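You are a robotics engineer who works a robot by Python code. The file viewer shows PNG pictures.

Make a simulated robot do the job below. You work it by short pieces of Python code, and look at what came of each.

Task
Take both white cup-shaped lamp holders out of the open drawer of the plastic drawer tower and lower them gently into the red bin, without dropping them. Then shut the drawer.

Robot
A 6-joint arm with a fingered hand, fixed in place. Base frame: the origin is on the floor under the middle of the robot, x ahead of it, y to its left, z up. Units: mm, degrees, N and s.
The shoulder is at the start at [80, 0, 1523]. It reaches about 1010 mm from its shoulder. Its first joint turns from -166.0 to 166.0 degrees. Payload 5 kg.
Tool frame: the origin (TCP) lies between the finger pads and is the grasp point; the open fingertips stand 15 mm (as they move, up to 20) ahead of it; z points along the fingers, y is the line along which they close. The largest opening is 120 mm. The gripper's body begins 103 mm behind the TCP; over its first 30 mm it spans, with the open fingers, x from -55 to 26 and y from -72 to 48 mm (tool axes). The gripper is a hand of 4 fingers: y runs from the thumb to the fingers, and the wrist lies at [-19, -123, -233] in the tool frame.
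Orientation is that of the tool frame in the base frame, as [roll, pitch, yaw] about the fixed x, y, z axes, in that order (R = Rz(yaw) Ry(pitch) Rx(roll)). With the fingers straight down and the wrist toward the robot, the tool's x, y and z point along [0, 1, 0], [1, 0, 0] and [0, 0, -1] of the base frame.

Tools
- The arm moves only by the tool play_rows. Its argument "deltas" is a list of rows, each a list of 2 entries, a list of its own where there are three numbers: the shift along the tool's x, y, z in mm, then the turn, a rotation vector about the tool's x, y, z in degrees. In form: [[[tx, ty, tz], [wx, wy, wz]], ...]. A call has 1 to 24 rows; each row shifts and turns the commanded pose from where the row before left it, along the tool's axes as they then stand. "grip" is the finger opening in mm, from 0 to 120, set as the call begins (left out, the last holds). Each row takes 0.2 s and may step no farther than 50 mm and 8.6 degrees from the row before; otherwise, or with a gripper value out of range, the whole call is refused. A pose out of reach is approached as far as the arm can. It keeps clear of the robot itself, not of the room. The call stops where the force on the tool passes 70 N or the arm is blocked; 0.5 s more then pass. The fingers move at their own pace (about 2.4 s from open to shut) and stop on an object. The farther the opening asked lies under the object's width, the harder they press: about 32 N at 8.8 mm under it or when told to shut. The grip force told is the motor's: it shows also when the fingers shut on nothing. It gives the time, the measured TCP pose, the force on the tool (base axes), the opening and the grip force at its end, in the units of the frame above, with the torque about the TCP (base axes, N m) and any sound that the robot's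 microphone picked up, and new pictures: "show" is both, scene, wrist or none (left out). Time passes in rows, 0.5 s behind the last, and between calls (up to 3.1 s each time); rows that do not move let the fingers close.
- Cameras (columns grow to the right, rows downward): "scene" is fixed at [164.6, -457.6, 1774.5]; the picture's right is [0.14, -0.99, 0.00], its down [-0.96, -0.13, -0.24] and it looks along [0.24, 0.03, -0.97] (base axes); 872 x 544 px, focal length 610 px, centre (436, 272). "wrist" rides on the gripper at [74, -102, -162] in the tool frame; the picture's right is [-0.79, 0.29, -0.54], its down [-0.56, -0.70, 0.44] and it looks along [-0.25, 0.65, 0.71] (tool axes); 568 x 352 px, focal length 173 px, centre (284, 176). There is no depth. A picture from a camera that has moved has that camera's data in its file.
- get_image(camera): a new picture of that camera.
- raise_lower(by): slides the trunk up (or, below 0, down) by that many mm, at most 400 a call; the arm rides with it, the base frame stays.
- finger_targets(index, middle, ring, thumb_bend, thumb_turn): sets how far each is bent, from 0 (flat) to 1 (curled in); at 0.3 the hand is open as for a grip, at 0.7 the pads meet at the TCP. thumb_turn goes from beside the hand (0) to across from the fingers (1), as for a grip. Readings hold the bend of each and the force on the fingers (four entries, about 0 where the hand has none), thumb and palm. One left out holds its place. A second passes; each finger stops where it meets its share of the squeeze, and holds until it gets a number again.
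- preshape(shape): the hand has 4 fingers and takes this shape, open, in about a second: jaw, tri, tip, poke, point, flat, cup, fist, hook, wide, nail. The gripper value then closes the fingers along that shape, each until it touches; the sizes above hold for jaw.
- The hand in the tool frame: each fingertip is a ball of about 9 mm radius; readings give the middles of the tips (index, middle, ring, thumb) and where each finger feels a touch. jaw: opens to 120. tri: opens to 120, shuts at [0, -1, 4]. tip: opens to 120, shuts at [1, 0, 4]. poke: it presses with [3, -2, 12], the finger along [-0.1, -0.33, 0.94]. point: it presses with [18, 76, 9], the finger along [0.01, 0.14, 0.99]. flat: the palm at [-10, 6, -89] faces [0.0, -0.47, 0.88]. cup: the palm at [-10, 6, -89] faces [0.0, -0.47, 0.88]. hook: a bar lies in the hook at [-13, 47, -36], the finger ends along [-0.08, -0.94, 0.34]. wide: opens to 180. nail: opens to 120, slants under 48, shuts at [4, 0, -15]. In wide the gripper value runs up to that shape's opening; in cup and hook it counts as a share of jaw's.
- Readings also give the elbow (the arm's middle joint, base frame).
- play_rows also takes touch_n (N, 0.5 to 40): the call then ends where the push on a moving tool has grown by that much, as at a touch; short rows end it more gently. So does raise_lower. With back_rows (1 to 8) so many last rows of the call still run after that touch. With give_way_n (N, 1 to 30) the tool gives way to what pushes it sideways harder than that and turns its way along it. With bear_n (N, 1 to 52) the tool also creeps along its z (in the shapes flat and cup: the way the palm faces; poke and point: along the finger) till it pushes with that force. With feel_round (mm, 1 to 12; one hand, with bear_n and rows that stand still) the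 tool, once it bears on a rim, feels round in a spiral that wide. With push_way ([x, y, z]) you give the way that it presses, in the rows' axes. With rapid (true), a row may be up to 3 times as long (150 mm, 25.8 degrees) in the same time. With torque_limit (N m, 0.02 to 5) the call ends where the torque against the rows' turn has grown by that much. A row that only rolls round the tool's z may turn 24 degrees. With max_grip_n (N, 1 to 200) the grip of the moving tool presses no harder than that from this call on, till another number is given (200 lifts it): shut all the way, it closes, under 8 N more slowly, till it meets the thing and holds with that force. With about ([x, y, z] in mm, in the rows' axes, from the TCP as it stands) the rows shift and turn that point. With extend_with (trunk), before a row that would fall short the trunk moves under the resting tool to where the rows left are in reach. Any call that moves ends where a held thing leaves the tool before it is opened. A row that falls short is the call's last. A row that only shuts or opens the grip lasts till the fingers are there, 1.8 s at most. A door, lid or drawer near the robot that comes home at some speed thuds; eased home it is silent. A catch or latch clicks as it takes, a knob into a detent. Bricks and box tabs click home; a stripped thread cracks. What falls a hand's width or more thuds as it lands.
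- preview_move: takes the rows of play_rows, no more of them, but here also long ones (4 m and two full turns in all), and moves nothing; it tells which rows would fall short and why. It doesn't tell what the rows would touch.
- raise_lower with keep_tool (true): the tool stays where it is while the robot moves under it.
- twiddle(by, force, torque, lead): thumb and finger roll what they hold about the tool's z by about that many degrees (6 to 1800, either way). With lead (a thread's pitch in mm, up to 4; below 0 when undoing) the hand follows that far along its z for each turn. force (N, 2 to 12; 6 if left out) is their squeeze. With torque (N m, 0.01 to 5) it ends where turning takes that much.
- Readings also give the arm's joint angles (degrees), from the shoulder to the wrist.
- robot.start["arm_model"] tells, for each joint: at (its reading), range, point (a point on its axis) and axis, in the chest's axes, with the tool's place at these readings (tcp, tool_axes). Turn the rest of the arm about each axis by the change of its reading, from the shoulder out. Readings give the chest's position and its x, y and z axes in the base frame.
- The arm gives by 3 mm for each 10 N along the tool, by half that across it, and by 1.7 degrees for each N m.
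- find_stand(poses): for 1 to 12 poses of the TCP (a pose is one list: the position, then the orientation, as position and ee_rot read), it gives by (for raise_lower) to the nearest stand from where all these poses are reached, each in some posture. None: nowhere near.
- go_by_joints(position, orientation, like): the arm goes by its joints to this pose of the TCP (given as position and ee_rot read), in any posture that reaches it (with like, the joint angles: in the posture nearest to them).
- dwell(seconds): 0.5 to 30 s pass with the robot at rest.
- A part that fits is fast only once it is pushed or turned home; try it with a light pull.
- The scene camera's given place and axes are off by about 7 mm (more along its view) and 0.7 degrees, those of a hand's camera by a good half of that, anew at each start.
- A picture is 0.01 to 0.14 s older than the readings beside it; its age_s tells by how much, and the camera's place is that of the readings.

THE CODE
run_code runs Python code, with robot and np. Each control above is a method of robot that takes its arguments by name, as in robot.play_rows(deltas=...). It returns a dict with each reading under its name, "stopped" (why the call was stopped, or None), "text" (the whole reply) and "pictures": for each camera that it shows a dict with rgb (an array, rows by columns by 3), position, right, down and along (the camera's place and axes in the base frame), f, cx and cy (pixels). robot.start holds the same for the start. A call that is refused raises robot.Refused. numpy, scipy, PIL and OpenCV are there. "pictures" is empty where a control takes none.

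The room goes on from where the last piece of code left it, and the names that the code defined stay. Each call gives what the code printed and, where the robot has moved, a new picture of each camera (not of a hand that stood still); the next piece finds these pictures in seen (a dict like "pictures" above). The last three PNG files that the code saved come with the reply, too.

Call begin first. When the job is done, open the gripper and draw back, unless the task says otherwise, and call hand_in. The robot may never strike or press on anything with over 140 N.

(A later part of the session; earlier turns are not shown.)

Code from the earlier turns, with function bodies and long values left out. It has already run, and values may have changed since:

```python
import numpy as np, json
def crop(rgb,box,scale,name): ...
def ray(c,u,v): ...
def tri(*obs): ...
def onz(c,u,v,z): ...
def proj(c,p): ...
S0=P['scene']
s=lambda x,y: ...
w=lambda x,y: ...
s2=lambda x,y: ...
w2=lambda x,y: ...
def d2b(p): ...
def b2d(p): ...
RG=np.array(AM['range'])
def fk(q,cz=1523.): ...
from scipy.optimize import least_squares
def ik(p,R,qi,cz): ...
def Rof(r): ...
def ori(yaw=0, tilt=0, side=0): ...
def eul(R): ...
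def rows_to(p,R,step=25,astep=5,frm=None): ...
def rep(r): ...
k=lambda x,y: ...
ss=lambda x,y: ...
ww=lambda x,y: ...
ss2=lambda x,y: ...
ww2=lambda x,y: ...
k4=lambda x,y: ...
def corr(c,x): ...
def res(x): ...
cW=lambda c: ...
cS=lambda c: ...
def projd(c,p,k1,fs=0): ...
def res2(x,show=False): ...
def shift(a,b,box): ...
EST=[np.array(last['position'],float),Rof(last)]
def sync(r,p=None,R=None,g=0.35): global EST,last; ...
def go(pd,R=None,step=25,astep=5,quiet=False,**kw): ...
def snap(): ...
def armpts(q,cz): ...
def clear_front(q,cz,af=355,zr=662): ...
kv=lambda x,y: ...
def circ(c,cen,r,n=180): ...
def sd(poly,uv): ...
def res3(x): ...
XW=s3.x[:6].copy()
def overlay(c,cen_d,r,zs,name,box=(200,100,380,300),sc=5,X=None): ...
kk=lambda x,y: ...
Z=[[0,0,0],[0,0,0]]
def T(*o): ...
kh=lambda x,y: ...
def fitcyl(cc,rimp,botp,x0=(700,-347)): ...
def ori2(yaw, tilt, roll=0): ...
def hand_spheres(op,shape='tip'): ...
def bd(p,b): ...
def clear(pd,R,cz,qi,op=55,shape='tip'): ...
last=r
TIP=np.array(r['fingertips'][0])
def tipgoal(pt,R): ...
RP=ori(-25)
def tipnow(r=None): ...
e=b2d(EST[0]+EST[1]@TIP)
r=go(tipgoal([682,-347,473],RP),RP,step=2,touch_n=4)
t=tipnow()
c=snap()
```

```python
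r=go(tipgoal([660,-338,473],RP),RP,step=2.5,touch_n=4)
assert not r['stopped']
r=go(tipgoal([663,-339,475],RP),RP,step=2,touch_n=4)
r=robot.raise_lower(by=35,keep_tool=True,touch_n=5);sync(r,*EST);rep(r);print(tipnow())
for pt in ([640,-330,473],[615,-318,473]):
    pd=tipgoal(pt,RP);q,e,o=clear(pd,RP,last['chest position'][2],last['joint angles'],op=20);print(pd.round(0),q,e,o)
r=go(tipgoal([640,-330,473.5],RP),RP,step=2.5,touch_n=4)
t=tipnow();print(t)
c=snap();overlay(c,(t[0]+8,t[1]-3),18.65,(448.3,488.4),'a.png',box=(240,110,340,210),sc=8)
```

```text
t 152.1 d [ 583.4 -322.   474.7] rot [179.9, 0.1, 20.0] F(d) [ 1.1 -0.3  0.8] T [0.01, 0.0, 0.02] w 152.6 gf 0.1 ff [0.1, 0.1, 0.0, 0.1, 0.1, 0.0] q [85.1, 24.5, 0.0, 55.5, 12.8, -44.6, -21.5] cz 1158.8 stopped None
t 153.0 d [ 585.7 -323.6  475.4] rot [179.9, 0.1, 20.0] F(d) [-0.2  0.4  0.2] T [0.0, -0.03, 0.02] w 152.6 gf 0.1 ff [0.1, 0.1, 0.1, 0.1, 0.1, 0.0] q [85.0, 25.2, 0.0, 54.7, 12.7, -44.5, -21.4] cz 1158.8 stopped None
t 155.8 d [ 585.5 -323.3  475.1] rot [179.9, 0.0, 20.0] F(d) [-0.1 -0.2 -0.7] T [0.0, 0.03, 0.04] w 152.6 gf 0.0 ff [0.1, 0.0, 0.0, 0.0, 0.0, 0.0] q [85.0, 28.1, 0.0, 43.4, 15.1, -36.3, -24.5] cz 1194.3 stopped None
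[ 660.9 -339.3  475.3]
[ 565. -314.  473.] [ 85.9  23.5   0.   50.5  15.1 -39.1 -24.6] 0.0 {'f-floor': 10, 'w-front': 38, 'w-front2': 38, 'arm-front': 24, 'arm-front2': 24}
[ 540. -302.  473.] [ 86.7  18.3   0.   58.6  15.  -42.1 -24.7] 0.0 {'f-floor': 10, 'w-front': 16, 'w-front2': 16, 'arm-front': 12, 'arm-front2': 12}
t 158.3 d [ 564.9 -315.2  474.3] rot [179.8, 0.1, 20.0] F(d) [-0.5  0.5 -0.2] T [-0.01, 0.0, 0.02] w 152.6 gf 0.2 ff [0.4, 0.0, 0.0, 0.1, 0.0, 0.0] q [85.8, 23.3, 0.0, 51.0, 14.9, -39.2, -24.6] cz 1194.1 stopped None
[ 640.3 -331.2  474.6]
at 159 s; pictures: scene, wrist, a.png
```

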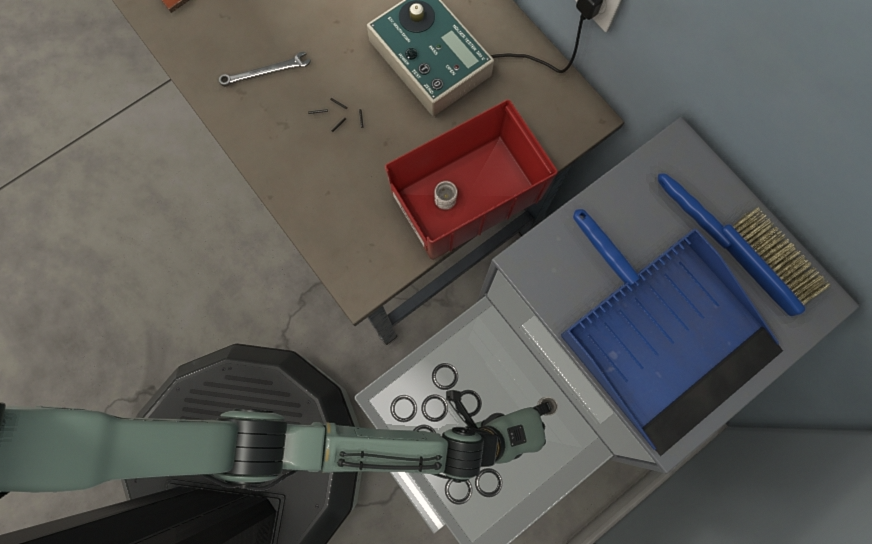

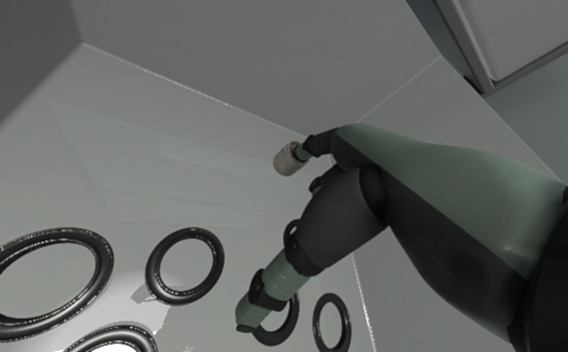

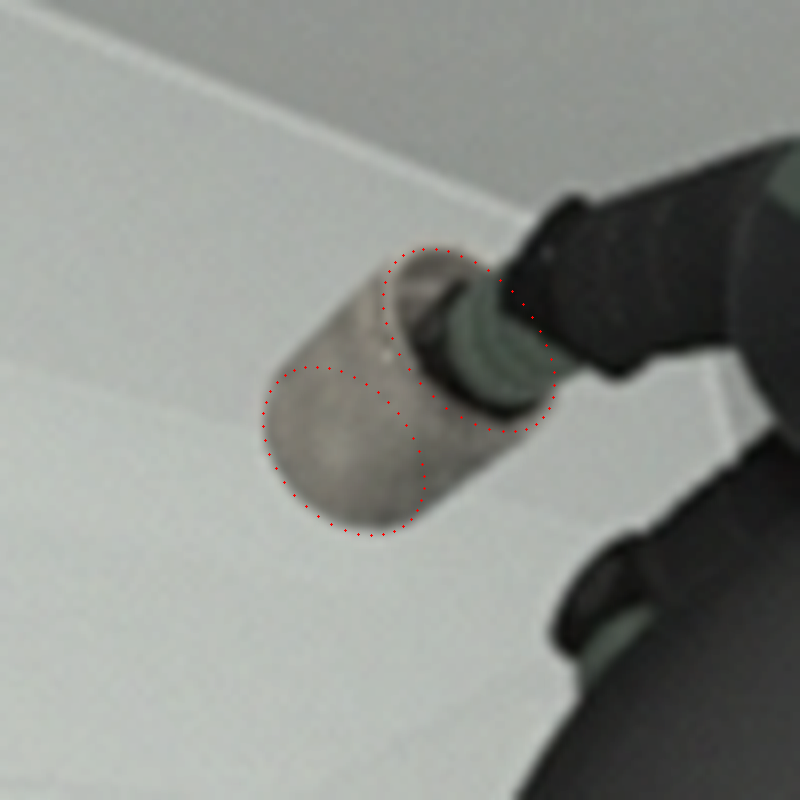

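```python
RQ=ori(-25,-7)
pd=tipgoal([606,-312,473.5],RQ);print(clear(pd,RQ,last['chest position'][2],last['joint angles'],op=20))
r=go(pd,RQ,step=2.2,astep=0.5,touch_n=4)
assert not r['stopped']
t=tipnow();print(t)
r=go(tipgoal([610.5,-314,474],RQ),RQ,step=1.5,touch_n=4)
r=go(tipgoal([610.5,-314,512],RQ),RQ,step=3,touch_n=4)
t=tipnow();print(t)
c=snap();overlay(c,(612,-315),18.65,(448.3,488.4),'a.png',box=(240,110,340,210),sc=8)
```

```text
(array([ 84.6,  19.2,   0. ,  61.4,   6.5, -50.3, -18.4]), 0.0, {'f-floor': 18, 'arm-front': 35, 'arm-front2': 35})
t 162.9 d [ 532.  -295.1  483.3] rot [-173.5, 2.9, 20.1] F(d) [-0.2  0.6  1.1] T [-0.02, -0.02, -0.02] w 152.7 gf 0.0 ff [0.6, 0.0, 0.1, 0.1, 0.1, 0.1] q [84.5, 19.1, 0.0, 61.6, 6.3, -50.6, -18.1] cz 1194.2 stopped None
[ 606.7 -311.2  474. ]
t 164.1 d [ 535.1 -298.4  482.7] rot [-173.4, 2.9, 20.1] F(d) [-1.  -0.6 -0.7] T [0.01, -0.03, -0.04] w 152.8 gf 0.1 ff [0.0, 0.1, 0.0, 0.1, 0.1, 0.0] q [84.5, 20.0, 0.0, 60.4, 6.3, -50.4, -18.1] cz 1194.1 stopped None
t 167.1 d [ 536.6 -297.   522.3] rot [-173.4, 2.9, 20.1] F(d) [-0.1  0.1  0.3] T [-0.05, 0.01, -0.04] w 152.8 gf 0.1 ff [0.1, 0.1, 0.1, 0.0, 0.1, 0.0] q [84.3, 18.6, 0.0, 69.1, 5.6, -57.6, -16.9] cz 1194.1 stopped None
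[ 611.3 -313.1  512.9]
at 168 s; pictures: scene, wrist, a.png
```

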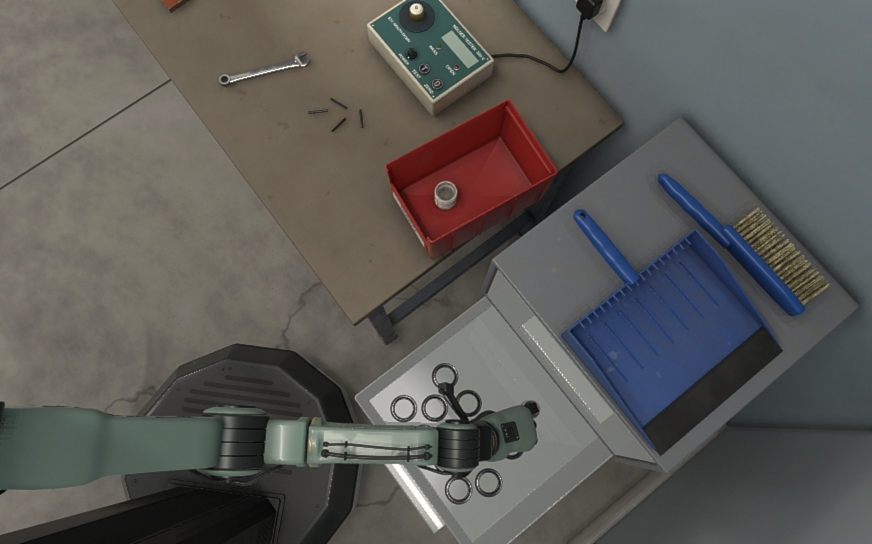

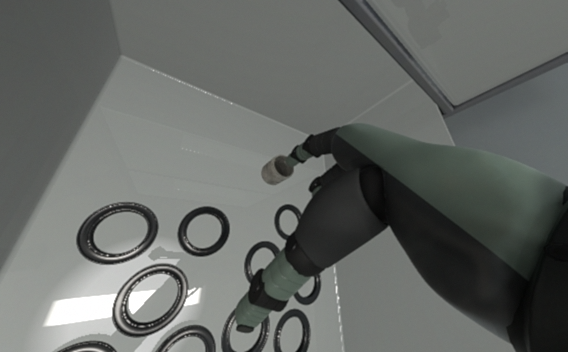

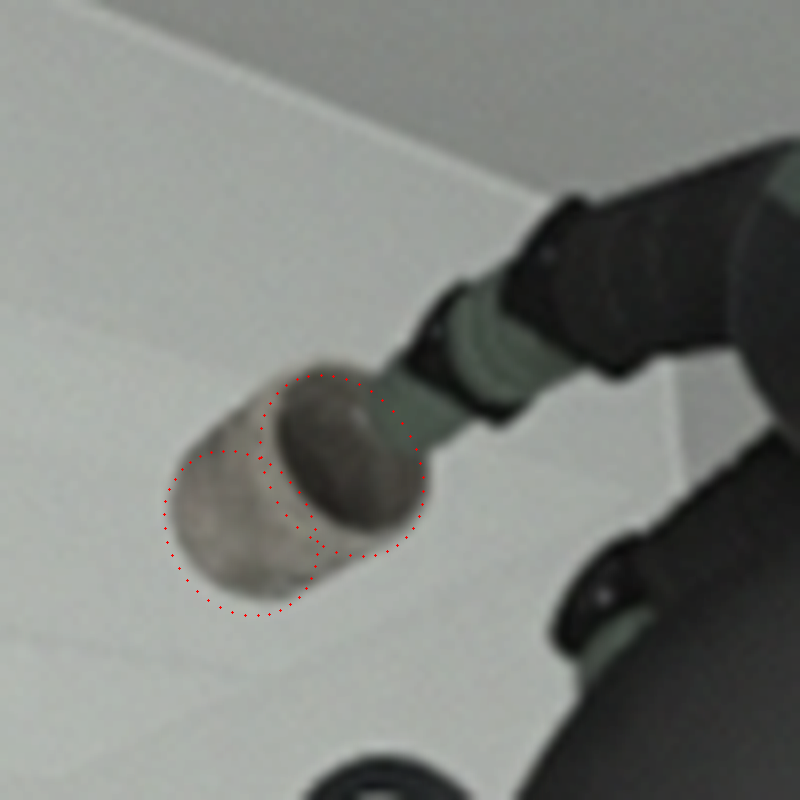

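```python
RG=ori(-15) if False else RG
R2=ori(-15)
r=go([545,-305,560],R2,step=8,astep=2)
r=robot.preshape(shape='tri');last=r
r=robot.dwell(seconds=1.0)
r=robot.play_rows(deltas=[Z]*4,grip=62);last=r;rep(r);print(r['fingertips'])
for cz in (1194,1175):
    for pd in ([616,-316,515],[616,-316,474]): print(cz,pd,clear(pd,R2,cz,last['joint angles'],62,'tri'))
r=robot.raise_lower(by=-20,keep_tool=True);sync(r,*EST);rep(r)
r=go([570,-312,520],R2,step=8,touch_n=5)
c=snap();overlay(c,(616,-316),18.65,(448.3,488.4),'a.png',box=(220,140,340,260),sc=8)
```

```text
t 169.4 d [ 545.  -305.3  560.2] rot [179.9, 0.4, 30.0] F(d) [ 0.6 -0.3  0.1] T [-0.03, 0.01, -0.01] w 152.8 gf 0.1 ff [0.0, 0.0, 0.1, 0.0, 0.0, 0.0] q [88.7, 17.9, 0.0, 74.4, 19.3, -60.1, -33.6] cz 1194.1 stopped None
t 173.6 d [ 544.7 -305.3  560. ] rot [-180.0, 0.3, 30.0] F(d) [0.1 1.3 0.5] T [-0.02, 0.0, 0.01] w 61.8 gf 0.1 ff [0.0, 0.0, 0.1, 0.1, 0.1, 0.0] q [88.7, 17.9, 0.0, 74.4, 19.3, -60.2, -33.6] cz 1194.1 stopped None
[[10.3, 40.6, 4.8], [-11.1, 40.1, 5.0], [-33.4, -8.1, -65.7], [0.2, -41.9, 3.5]]
1194 [616, -316, 515] (array([ 84.5,  31.2,   0. ,  45.1,  21.1, -43.9, -35.6]), 0.0, {'h-upper': 23})
1194 [616, -316, 474] (array([ 84.5,  37.8,   0. ,  25. ,  28.4, -31.7, -44.8]), 0.0, {'f-floor': 12})
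1175 [616, -316, 515] (array([ 84.5,  29.8,   0. ,  50.9,  19.7, -48. , -33.5]), 0.0, {'h-upper': 23})
1175 [616, -316, 474] (array([ 84.5,  33.7,   0. ,  36.6,  23.8, -38.3, -39.1]), 0.0, {'f-floor': 12})
t 174.5 d [ 544.7 -305.3  560.5] rot [-180.0, 0.3, 30.0] F(d) [-0.4 -0.7 -1. ] T [0.01, 0.0, -0.01] w 62.1 gf 0.1 ff [0.0, 0.0, 0.0, 0.0, 0.0, 0.1] q [88.7, 17.8, 0.0, 77.6, 18.7, -63.1, -32.4] cz 1176.5 stopped None
t 176.9 d [ 569.2 -309.7  521.5] rot [179.9, -0.3, 30.1] F(d) [ 0.2  0.2 -0.1] T [-0.02, 0.02, 0.04] w 62.1 gf 0.0 ff [0.0, 0.0, 0.0, 0.0, 0.0, 0.1] q [87.5, 22.1, 0.0, 64.3, 20.4, -54.4, -34.7] cz 1176.5 stopped None
at 177 s; pictures: scene, wrist, a.png
```

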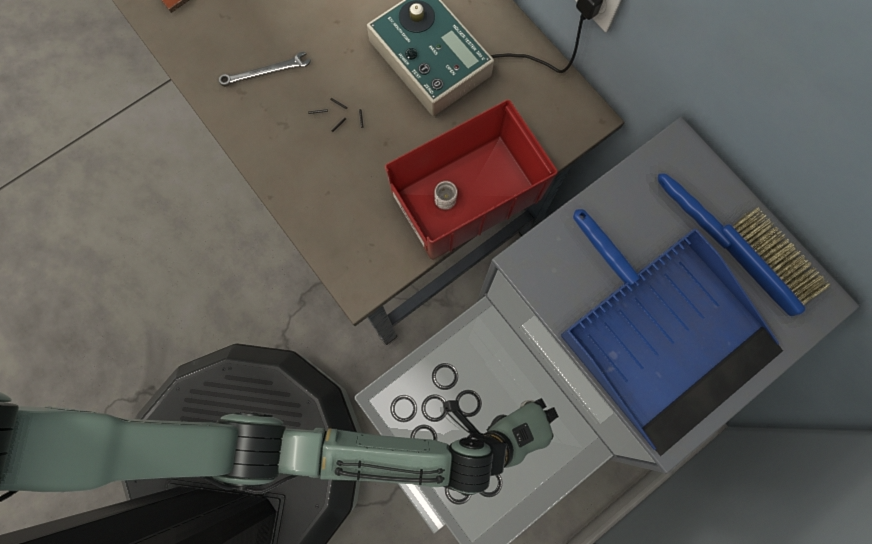

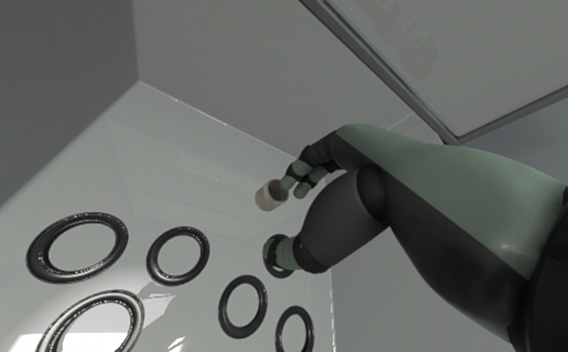

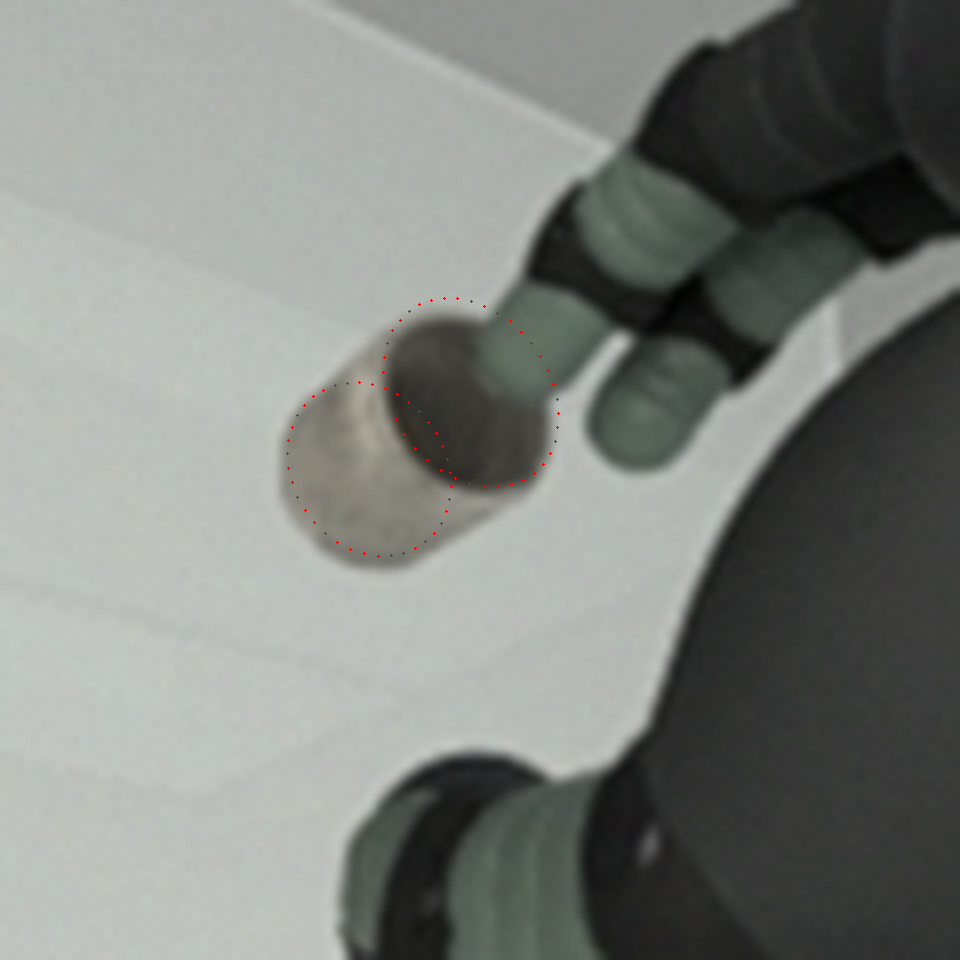

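```python
r=go([614,-316,513],R2,step=4,touch_n=3)
assert not r['stopped']
r=go([614,-316,474],R2,step=2.5,touch_n=2.5)
c=snap();t=b2d(last['position']);overlay(c,(t[0],t[1]),18.65,(448.3,488.4),'a.png')
```

```text
t 180.2 d [ 614.3 -315.1  514.1] rot [179.9, -0.3, 30.1] F(d) [0.8 0.4 0.1] T [0.02, -0.02, 0.01] w 62.1 gf 0.2 ff [0.0, 0.0, 0.1, 0.0, 0.1, 0.0] q [84.8, 29.7, 0.0, 50.5, 20.3, -47.6, -34.1] cz 1176.5 stopped None
t 183.7 d [ 614.3 -316.9  473.2] rot [-179.8, 0.1, 30.0] F(d) [-1.2 -0.5  0.2] T [-0.02, 0.01, 0.0] w 62.1 gf 0.0 ff [0.0, 0.0, 0.1, 0.1, 0.1, 0.0] q [84.7, 33.4, 0.0, 37.2, 23.5, -38.7, -39.0] cz 1173.7 stopped None
at 184 s; pictures: scene, wrist, a.png
```

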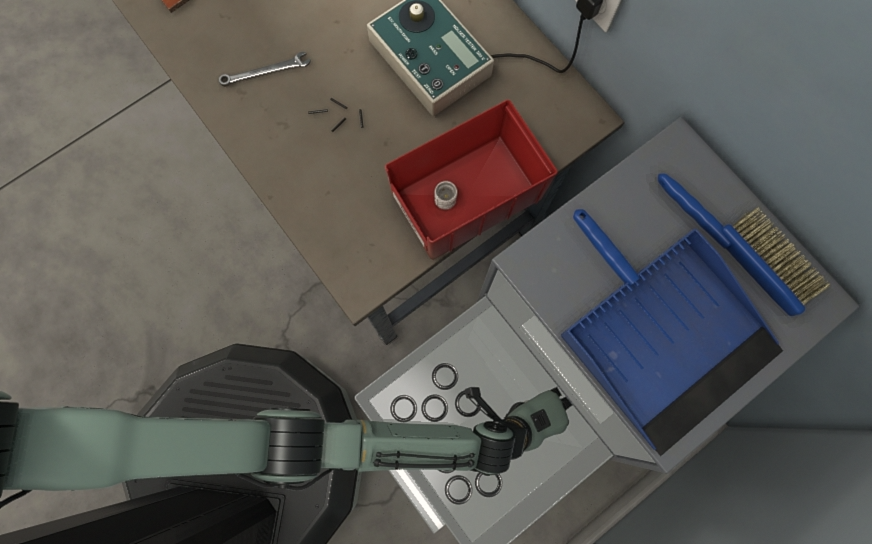

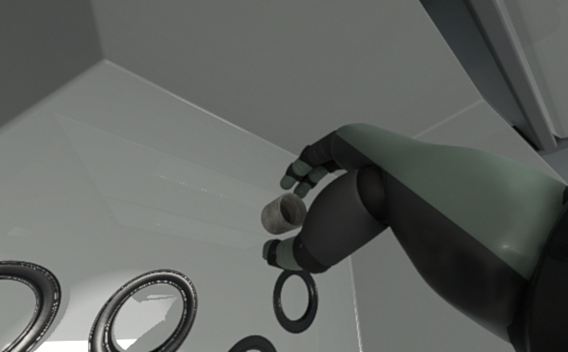

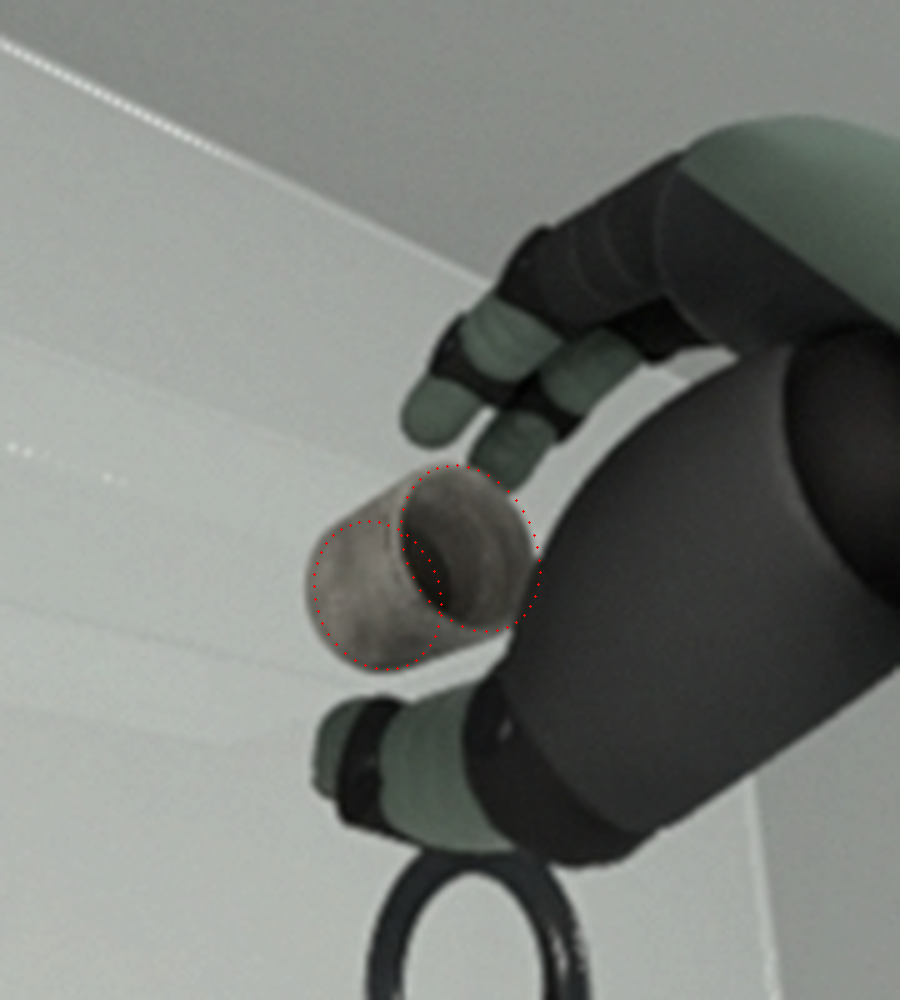

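```python
r=robot.play_rows(deltas=[Z]*6,grip=0,max_grip_n=12);last=r;rep(r)
r=robot.dwell(seconds=0.6);last=r;rep(r);print([l for l in r['text'].split('\n') if l.startswith(('touch','fingertips'))])
assert r['gripper_width']>25
r=go([610,-315,497],R2,step=5)
c=snap();t=b2d(last['position']);overlay(c,(t[0],t[1]),18.65,(t[2]-26,t[2]+14),'a.png')
```

```text
t 187.1 d [ 614.2 -316.6  473.3] rot [-179.8, 0.1, 30.0] F(d) [-0.1  0.4  0.6] T [-0.02, 0.0, -0.01] w 28.9 gf 11.0 ff [6.4, 4.3, 0.0, 0.1, 10.0, 0.0] q [84.6, 33.4, 0.0, 37.3, 23.4, -38.7, -38.9] cz 1173.7 stopped None
t 187.7 d [ 614.3 -316.8  473.4] rot [-179.8, 0.1, 30.0] F(d) [-0.4 -0.4  0.2] T [0.01, 0.01, 0.02] w 28.0 gf 11.6 ff [6.7, 4.8, 0.0, 0.0, 10.6, 0.1] q [84.6, 33.4, 0.0, 37.3, 23.4, -38.7, -38.9] cz 1173.7 stopped None
['fingertips: [[10.8, 22.6, 4.6], [-10.5, 21.5, 4.0], [-33.0, -4.0, -77.4], [-0.1, -27.3, 4.5]]', 'touch: [[8.9, 16.9, 4.7], [-7.2, 15.2, 4.0], -, [0.9, -19.5, 4.3]]']
t 189.1 d [ 608.8 -314.5  496. ] rot [-179.8, 0.2, 30.0] F(d) [-0.3 -0.1  1. ] T [0.02, 0.01, 0.0] w 27.3 gf 12.5 ff [7.2, 3.7, 0.0, 0.0, 11.2, 0.1] q [84.7, 29.6, 0.0, 48.3, 20.5, -45.4, -35.1] cz 1173.7 stopped None
at 190 s; pictures: scene, wrist, a.png
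```

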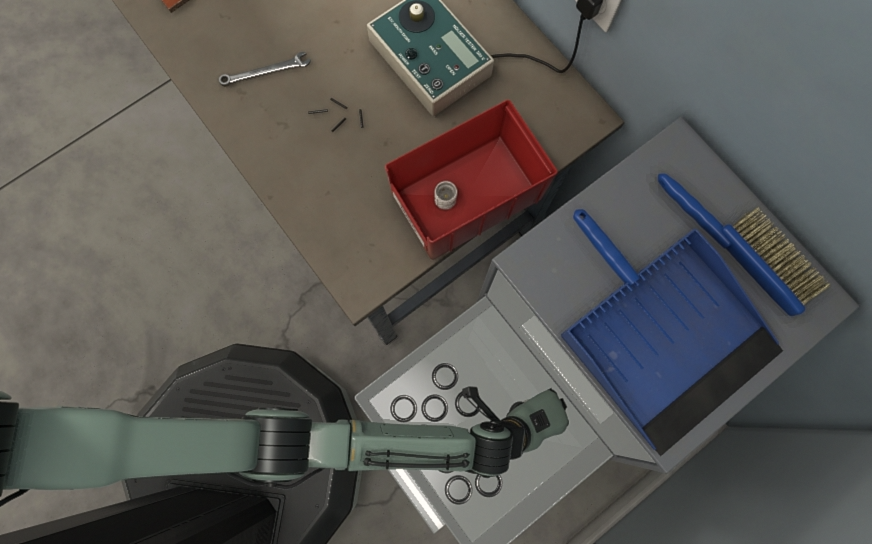

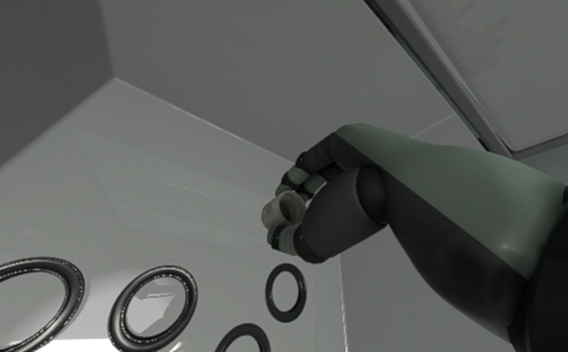

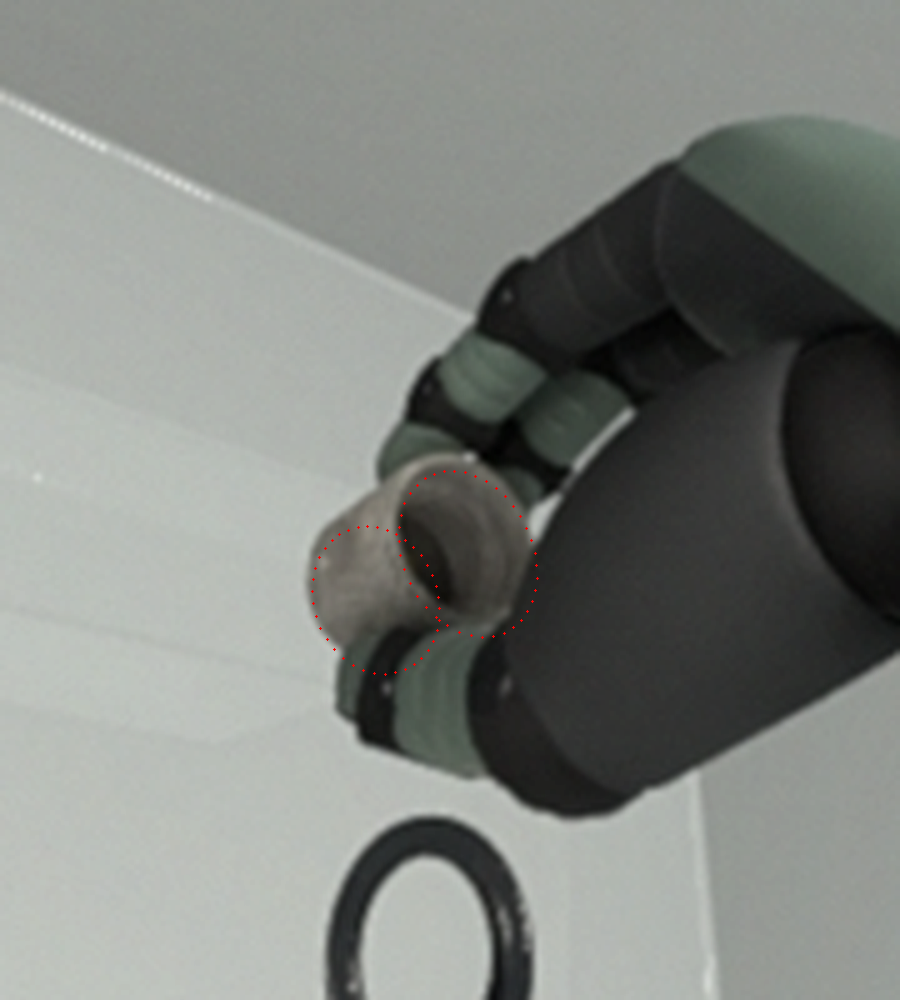

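```python
for i in range(3):
    r=robot.dwell(seconds=2);last=r
    print(r['gripper_width'],r['finger forces'],[l for l in r['text'].split('\n') if l.startswith(('touch','fingertips','mean'))])
c=snap();t=b2d(last['position']);overlay(c,(t[0],t[1]),18.65,(t[2]-26,t[2]+14),'a.png')
```

```text
28.2 [7.7, 4.3, 0.1, 0.0, 11.4, 0.0] ['mean force: [-0.17, 0.08, -0.27]', 'fingertips: [[10.8, 22.6, 4.6], [-12.0, 20.3, 3.6], [-33.0, -4.0, -77.4], [-0.9, -26.6, 3.8]]', 'touch: [[9.8, 17.0, 4.3], [-8.2, 14.4, 4.4], -, [0.4, -19.9, 3.7]]']
28.2 [7.7, 5.3, 0.1, 0.0, 11.9, 0.0] ['mean force: [-0.16, 0.1, -0.26]', 'fingertips: [[10.8, 22.6, 4.6], [-12.0, 20.3, 3.6], [-33.0, -4.0, -77.4], [-0.8, -26.6, 3.4]]', 'touch: [[8.9, 17.1, 4.3], [-8.2, 14.3, 3.6], -, [-0.1, -19.7, 3.3]]']
29.6 [8.1, 5.5, 0.0, 0.0, 11.2, 0.0] ['mean force: [-0.01, -0.03, -0.09]', 'fingertips: [[10.8, 22.6, 4.6], [-11.7, 21.2, 4.2], [-33.0, -4.0, -77.4], [-0.8, -26.6, 3.4]]', 'touch: [[8.9, 17.6, 5.4], [-7.4, 14.9, 4.0], -, [-0.1, -20.1, 2.8]]']
at 196 s; pictures: scene, wrist, a.png
```

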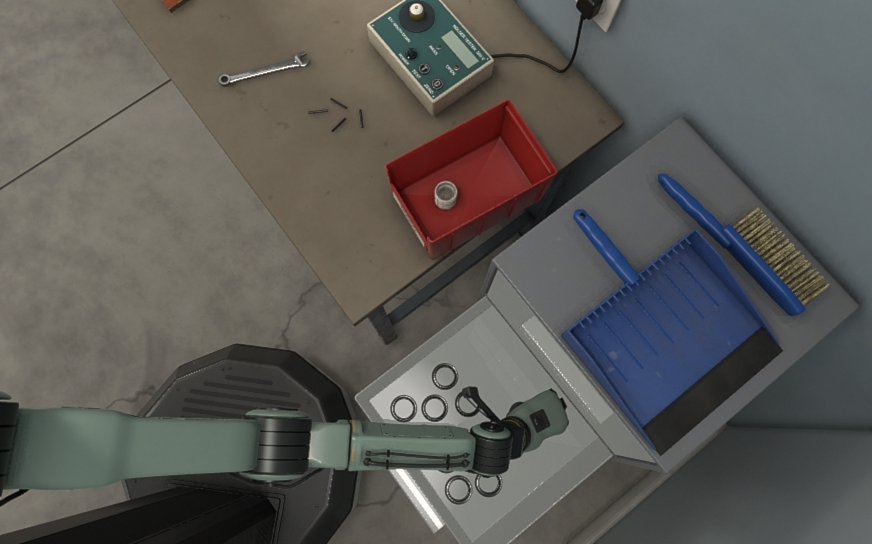

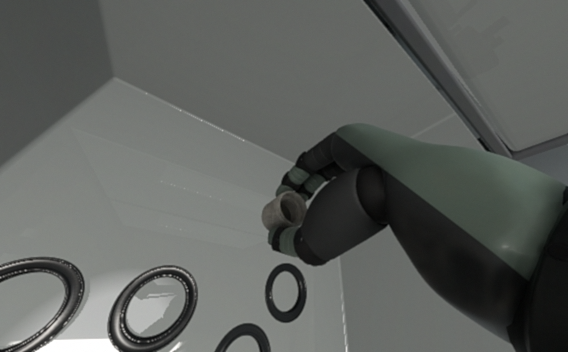

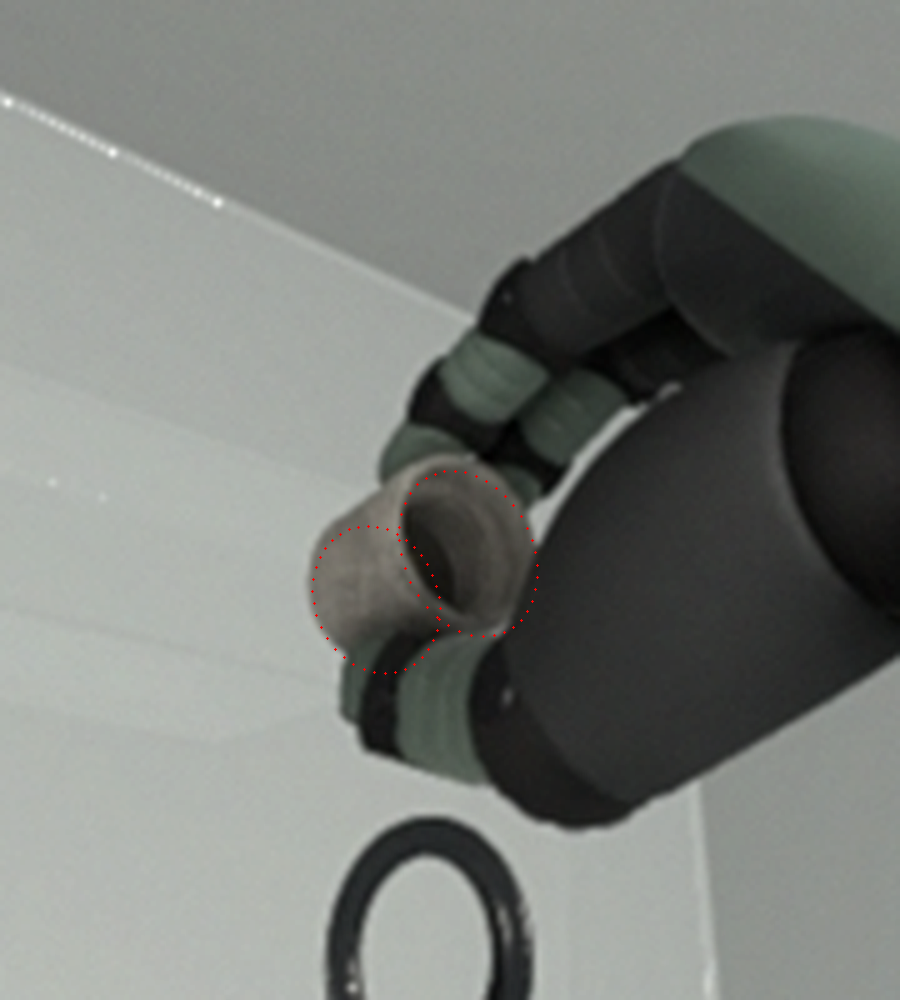

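```python
r=go([560,-295,540],R2,step=10)
assert not r['stopped'] and r['gripper_width']>25
r=go([520,-250,690],ori(-7),step=15)
assert not r['stopped'] and r['gripper_width']>25
r=robot.raise_lower(by=270);sync(r);rep(r)
assert not r['stopped'] and r['gripper_width']>25
r=go([570,-40,960],ori(-7),step=20)
c=snap();sc=robot.get_image(camera='scene')['pictures']['scene']
crop(c['rgb'],(100,50,340,260),5,'a.png');crop(sc['rgb'],(380,160,540,300),7,'b.png')
CBn=c
```

```text
t 198.0 d [ 559.5 -292.4  538.8] rot [179.8, -0.2, 30.0] F(d) [-0.  -0.1  0.2] T [-0.02, -0.02, 0.03] w 29.5 gf 11.8 ff [7.6, 4.2, 0.1, 0.1, 10.9, 0.0] q [86.8, 18.3, 0.0, 73.4, 18.7, -58.9, -31.7] cz 1173.7 stopped None
t 200.6 d [ 519.6 -250.5  690.2] rot [-179.9, 0.2, 37.9] F(d) [ 0.4  0.6 -0.5] T [0.02, 0.01, 0.0] w 28.1 gf 11.9 ff [7.8, 4.2, 0.0, 0.0, 11.1, 0.0] q [87.4, 15.2, 0.0, 104.2, 20.2, -88.0, -30.2] cz 1173.7 stopped None
t 204.5 d [ 519.4 -249.5  960.3] rot [-179.8, 0.1, 37.9] F(d) [ 0.3 -0.4  0. ] T [-0.01, 0.0, -0.06] w 27.9 gf 11.8 ff [7.6, 4.9, 0.1, 0.0, 11.2, 0.0] q [87.4, 15.4, 0.0, 104.3, 20.3, -88.3, -30.2] cz 1442.6 stopped None
t 207.1 d [568.9 -36.9 962.1] rot [179.9, 0.0, 38.3] F(d) [ 0.3 -1.  -0.7] T [-0.02, -0.01, 0.01] w 27.9 gf 12.5 ff [7.5, 4.3, 0.0, 0.1, 10.9, 0.1] q [59.4, 7.9, 0.0, 114.8, 4.8, -85.9, -6.4] cz 1442.5 stopped None
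at 208 s; pictures: scene, wrist, a.png, b.png
```

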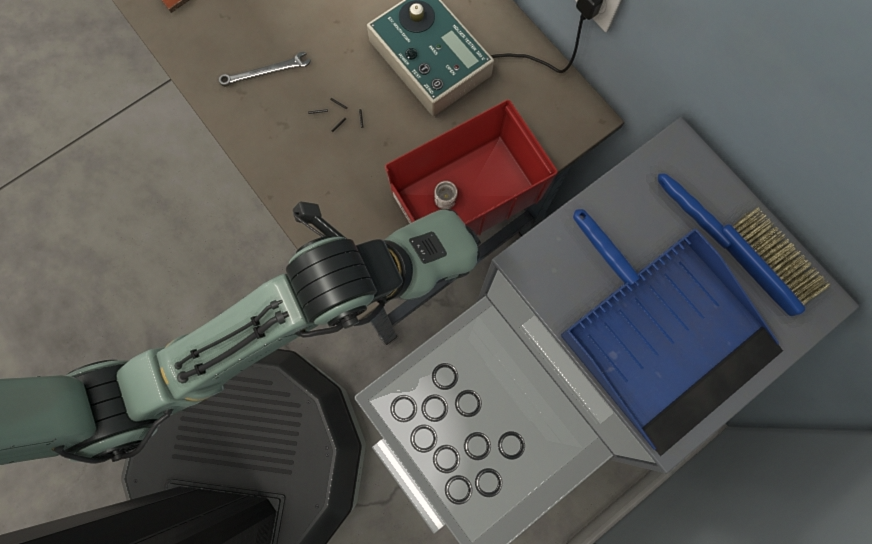

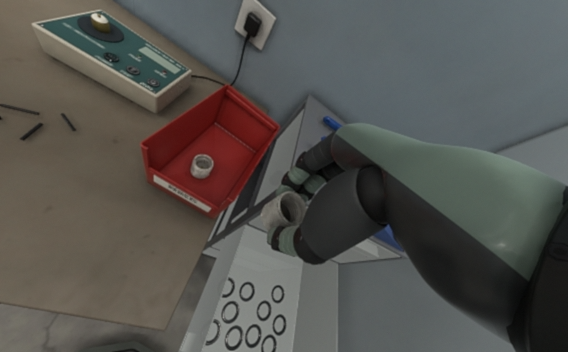

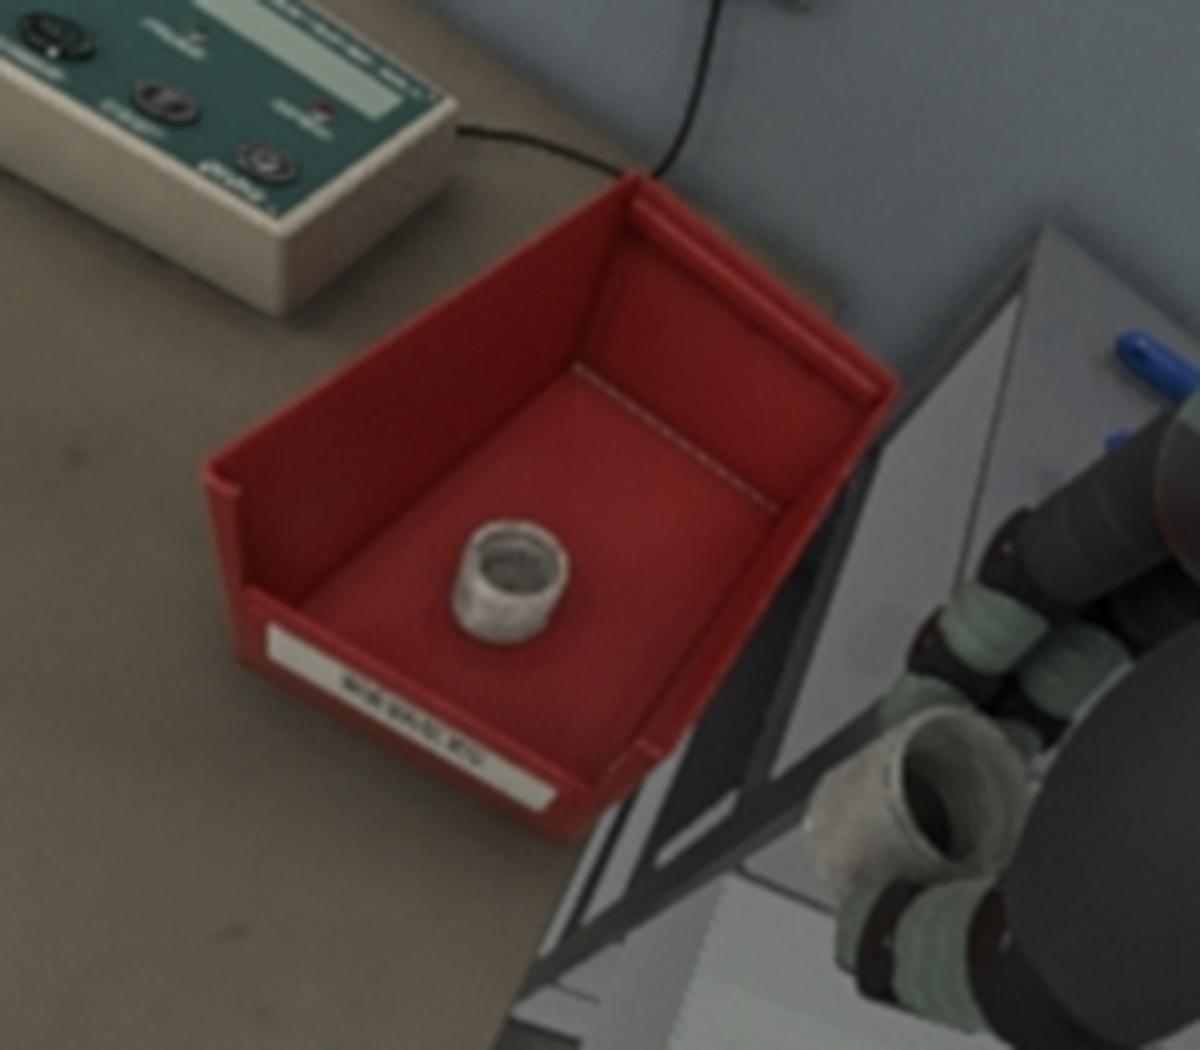

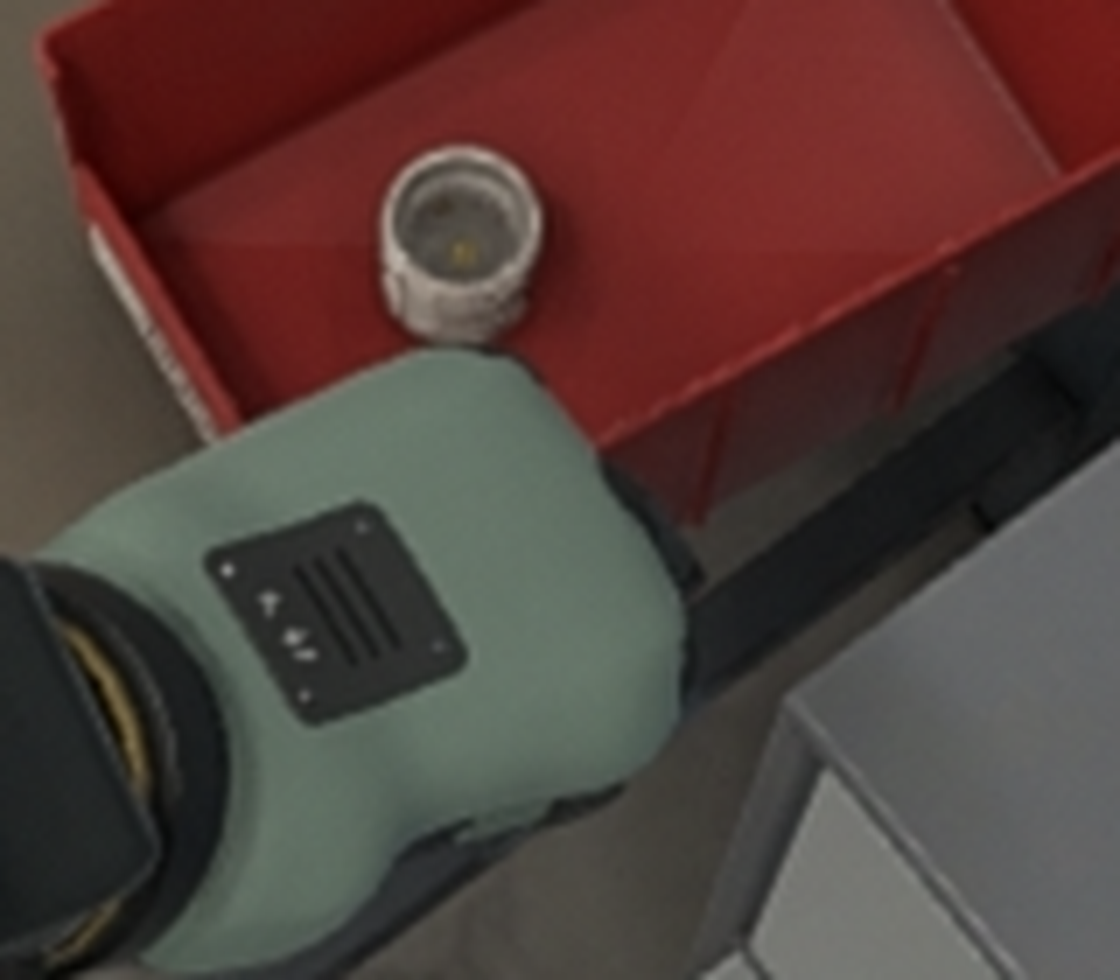

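```python
good=[([617,152.5,868],ss2(78,430)),([598.8,7.2,866],ss2(300,808)),([844,123.6,869],ss2(695,98)),([826.8,-21.7,866],ss2(937,460)),([652.2,-75.9,880],ss2(613,900)),([426.2,.4,733],(355,324)),([596.5,-206,488.4],(491.3,371.6)),([691,79,783],(380+465/7,160+215/7))]
f=lambda x:np.r_[x[:3]/7,x[3:]/.7,np.concatenate([(proj(corr(S0,x),d2b(p))-uv)/.7 for p,uv in good])]
sx=least_squares(f,np.zeros(6));XS=sx.x;print(XS.round(2),(sx.fun[6:]*.7).round(1))
SC=corr(S0,XS)
def totool(pb,p,R): return (R.T@(pb-p)).round(1)
for zt in (-35,-50,-65,-100):
    print(zt,'PIP mid',totool(onz(SC,380+705/7,160+575/7,962-zt),*EST),'shell',totool(onz(SC,380+620/7,160+480/7,962-zt),*EST),'| earlier',totool(onz(SC,549,381,958-zt),d2b([520.3,-241,958]),ori()))
cc=corr(CBn,XW);kb=lambda x,y:(100+x/5,50+y/5)
print('holder1',b2d(onz(cc,*kb(518,556),783)),'floor back',b2d(onz(cc,*kb(577,367),744)),b2d(onz(cc,*kb(775,510),744)))
print('ledge',b2d(tri((cc,*kb(636,205)),(SC,*ss2(683,135)))[0]),b2d(tri((cc,*kb(872,400)),(SC,*ss2(903,465)))[0]))
```

```text
[-1.77 -0.97  0.59 -0.57  0.42  0.06] [-0.2 -1.6  1.2 -0.3 -1.1 -0.1 -1.2  0.4 -0.2  0.4 -1.5  0.3  0.8 -0.4
  2.4  1.2]
-35 PIP mid [-17.9  60.5 -36.2] shell [  6.4  56.2 -36.2] | earlier [-17.8  64.2 -35. ]
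-50 PIP mid [-21.   57.1 -51.2] shell [  2.8  53.1 -51.2] | earlier [-16.7  61.4 -50. ]
-65 PIP mid [-24.2  53.9 -66.2] shell [ -0.9  49.8 -66.2] | earlier [-15.7  58.7 -65. ]
-100 PIP mid [ -31.5   46.3 -101.2] shell [  -9.2   42.4 -101.2] | earlier [ -13.3   52.1 -100. ]
holder1 [692.8  86.5 783. ] floor back [843.9 120.4 744. ] [827.7 -10.1 744. ]
ledge [839.1 119.6 858. ] [824.6 -14.4 852.6]
at 208 s; pictures: none, as the robot has not moved
```

```python
r=robot.raise_lower(by=-60,keep_tool=True);sync(r,*EST);rep(r)
print(ik(d2b([764,66,768]),ori(-7),last['joint angles'],last['chest position'][2]))
r=go([700,60,945],ori(-7),step=18)
r=go([762,66,915],ori(-7),step=12)
assert not r['stopped'] and r['gripper_width']>25
r=go([762,66,830],ori(-7),step=4,touch_n=2.5)
assert not r['stopped']
r=go([763,66,795],ori(-7),step=3,touch_n=2.5)
c=snap();sc=robot.get_image(camera='scene')['pictures']['scene']
crop(c['rgb'],(170,90,410,340),4.5,'a.png');crop(sc['rgb'],(400,90,580,250),6,'b.png')
```

```text
t 209.1 d [569.9 -38.1 962.8] rot [179.8, -0.1, 38.3] F(d) [-0.4  0.6  0.4] T [-0.02, 0.02, -0.03] w 27.8 gf 11.7 ff [7.2, 4.6, 0.0, 0.1, 10.8, 0.0] q [59.6, 12.1, 0.0, 120.1, 4.9, -95.3, -5.7] cz 1384.9 stopped None
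(array([ 44.5,  31.6,   0. ,  55.3,  -5.8, -50.2,   9.7]), 0.0)
t 211.6 d [702.2  61.2 945.7] rot [179.7, 0.1, 38.4] F(d) [-0.8  0.1 -1. ] T [-0.03, -0.03, -0.03] w 27.8 gf 12.1 ff [7.1, 5.0, 0.0, 0.0, 10.9, 0.1] q [45.0, 25.3, 0.0, 96.1, -4.2, -84.3, 5.8] cz 1384.9 stopped None
t 213.2 d [761.3  66.5 915.5] rot [-179.9, 0.0, 37.9] F(d) [ 0.4  0.1 -0.4] T [0.02, 0.03, 0.02] w 28.2 gf 11.7 ff [7.6, 4.3, 0.1, 0.0, 10.8, 0.0] q [44.3, 32.1, 0.0, 79.3, -5.0, -74.6, 7.6] cz 1384.9 stopped None
t 217.9 d [762.5  66.3 830.3] rot [180.0, 0.0, 37.9] F(d) [-1.2  0.5 -0.4] T [-0.05, 0.02, -0.03] w 28.2 gf 12.4 ff [7.7, 4.3, 0.1, 0.0, 10.8, 0.0] q [44.4, 30.2, 0.0, 67.8, -5.4, -61.2, 8.8] cz 1384.9 stopped None
t 220.7 d [763.9  64.4 793.4] rot [180.0, 0.0, 37.9] F(d) [0.2 0.4 0. ] T [-0.03, 0.01, -0.02] w 28.2 gf 11.7 ff [7.6, 4.2, 0.0, 0.0, 10.8, 0.0] q [44.6, 30.7, 0.0, 61.0, -5.7, -54.9, 9.4] cz 1384.9 stopped None
at 221 s; pictures: scene, wrist, a.png, b.png
```

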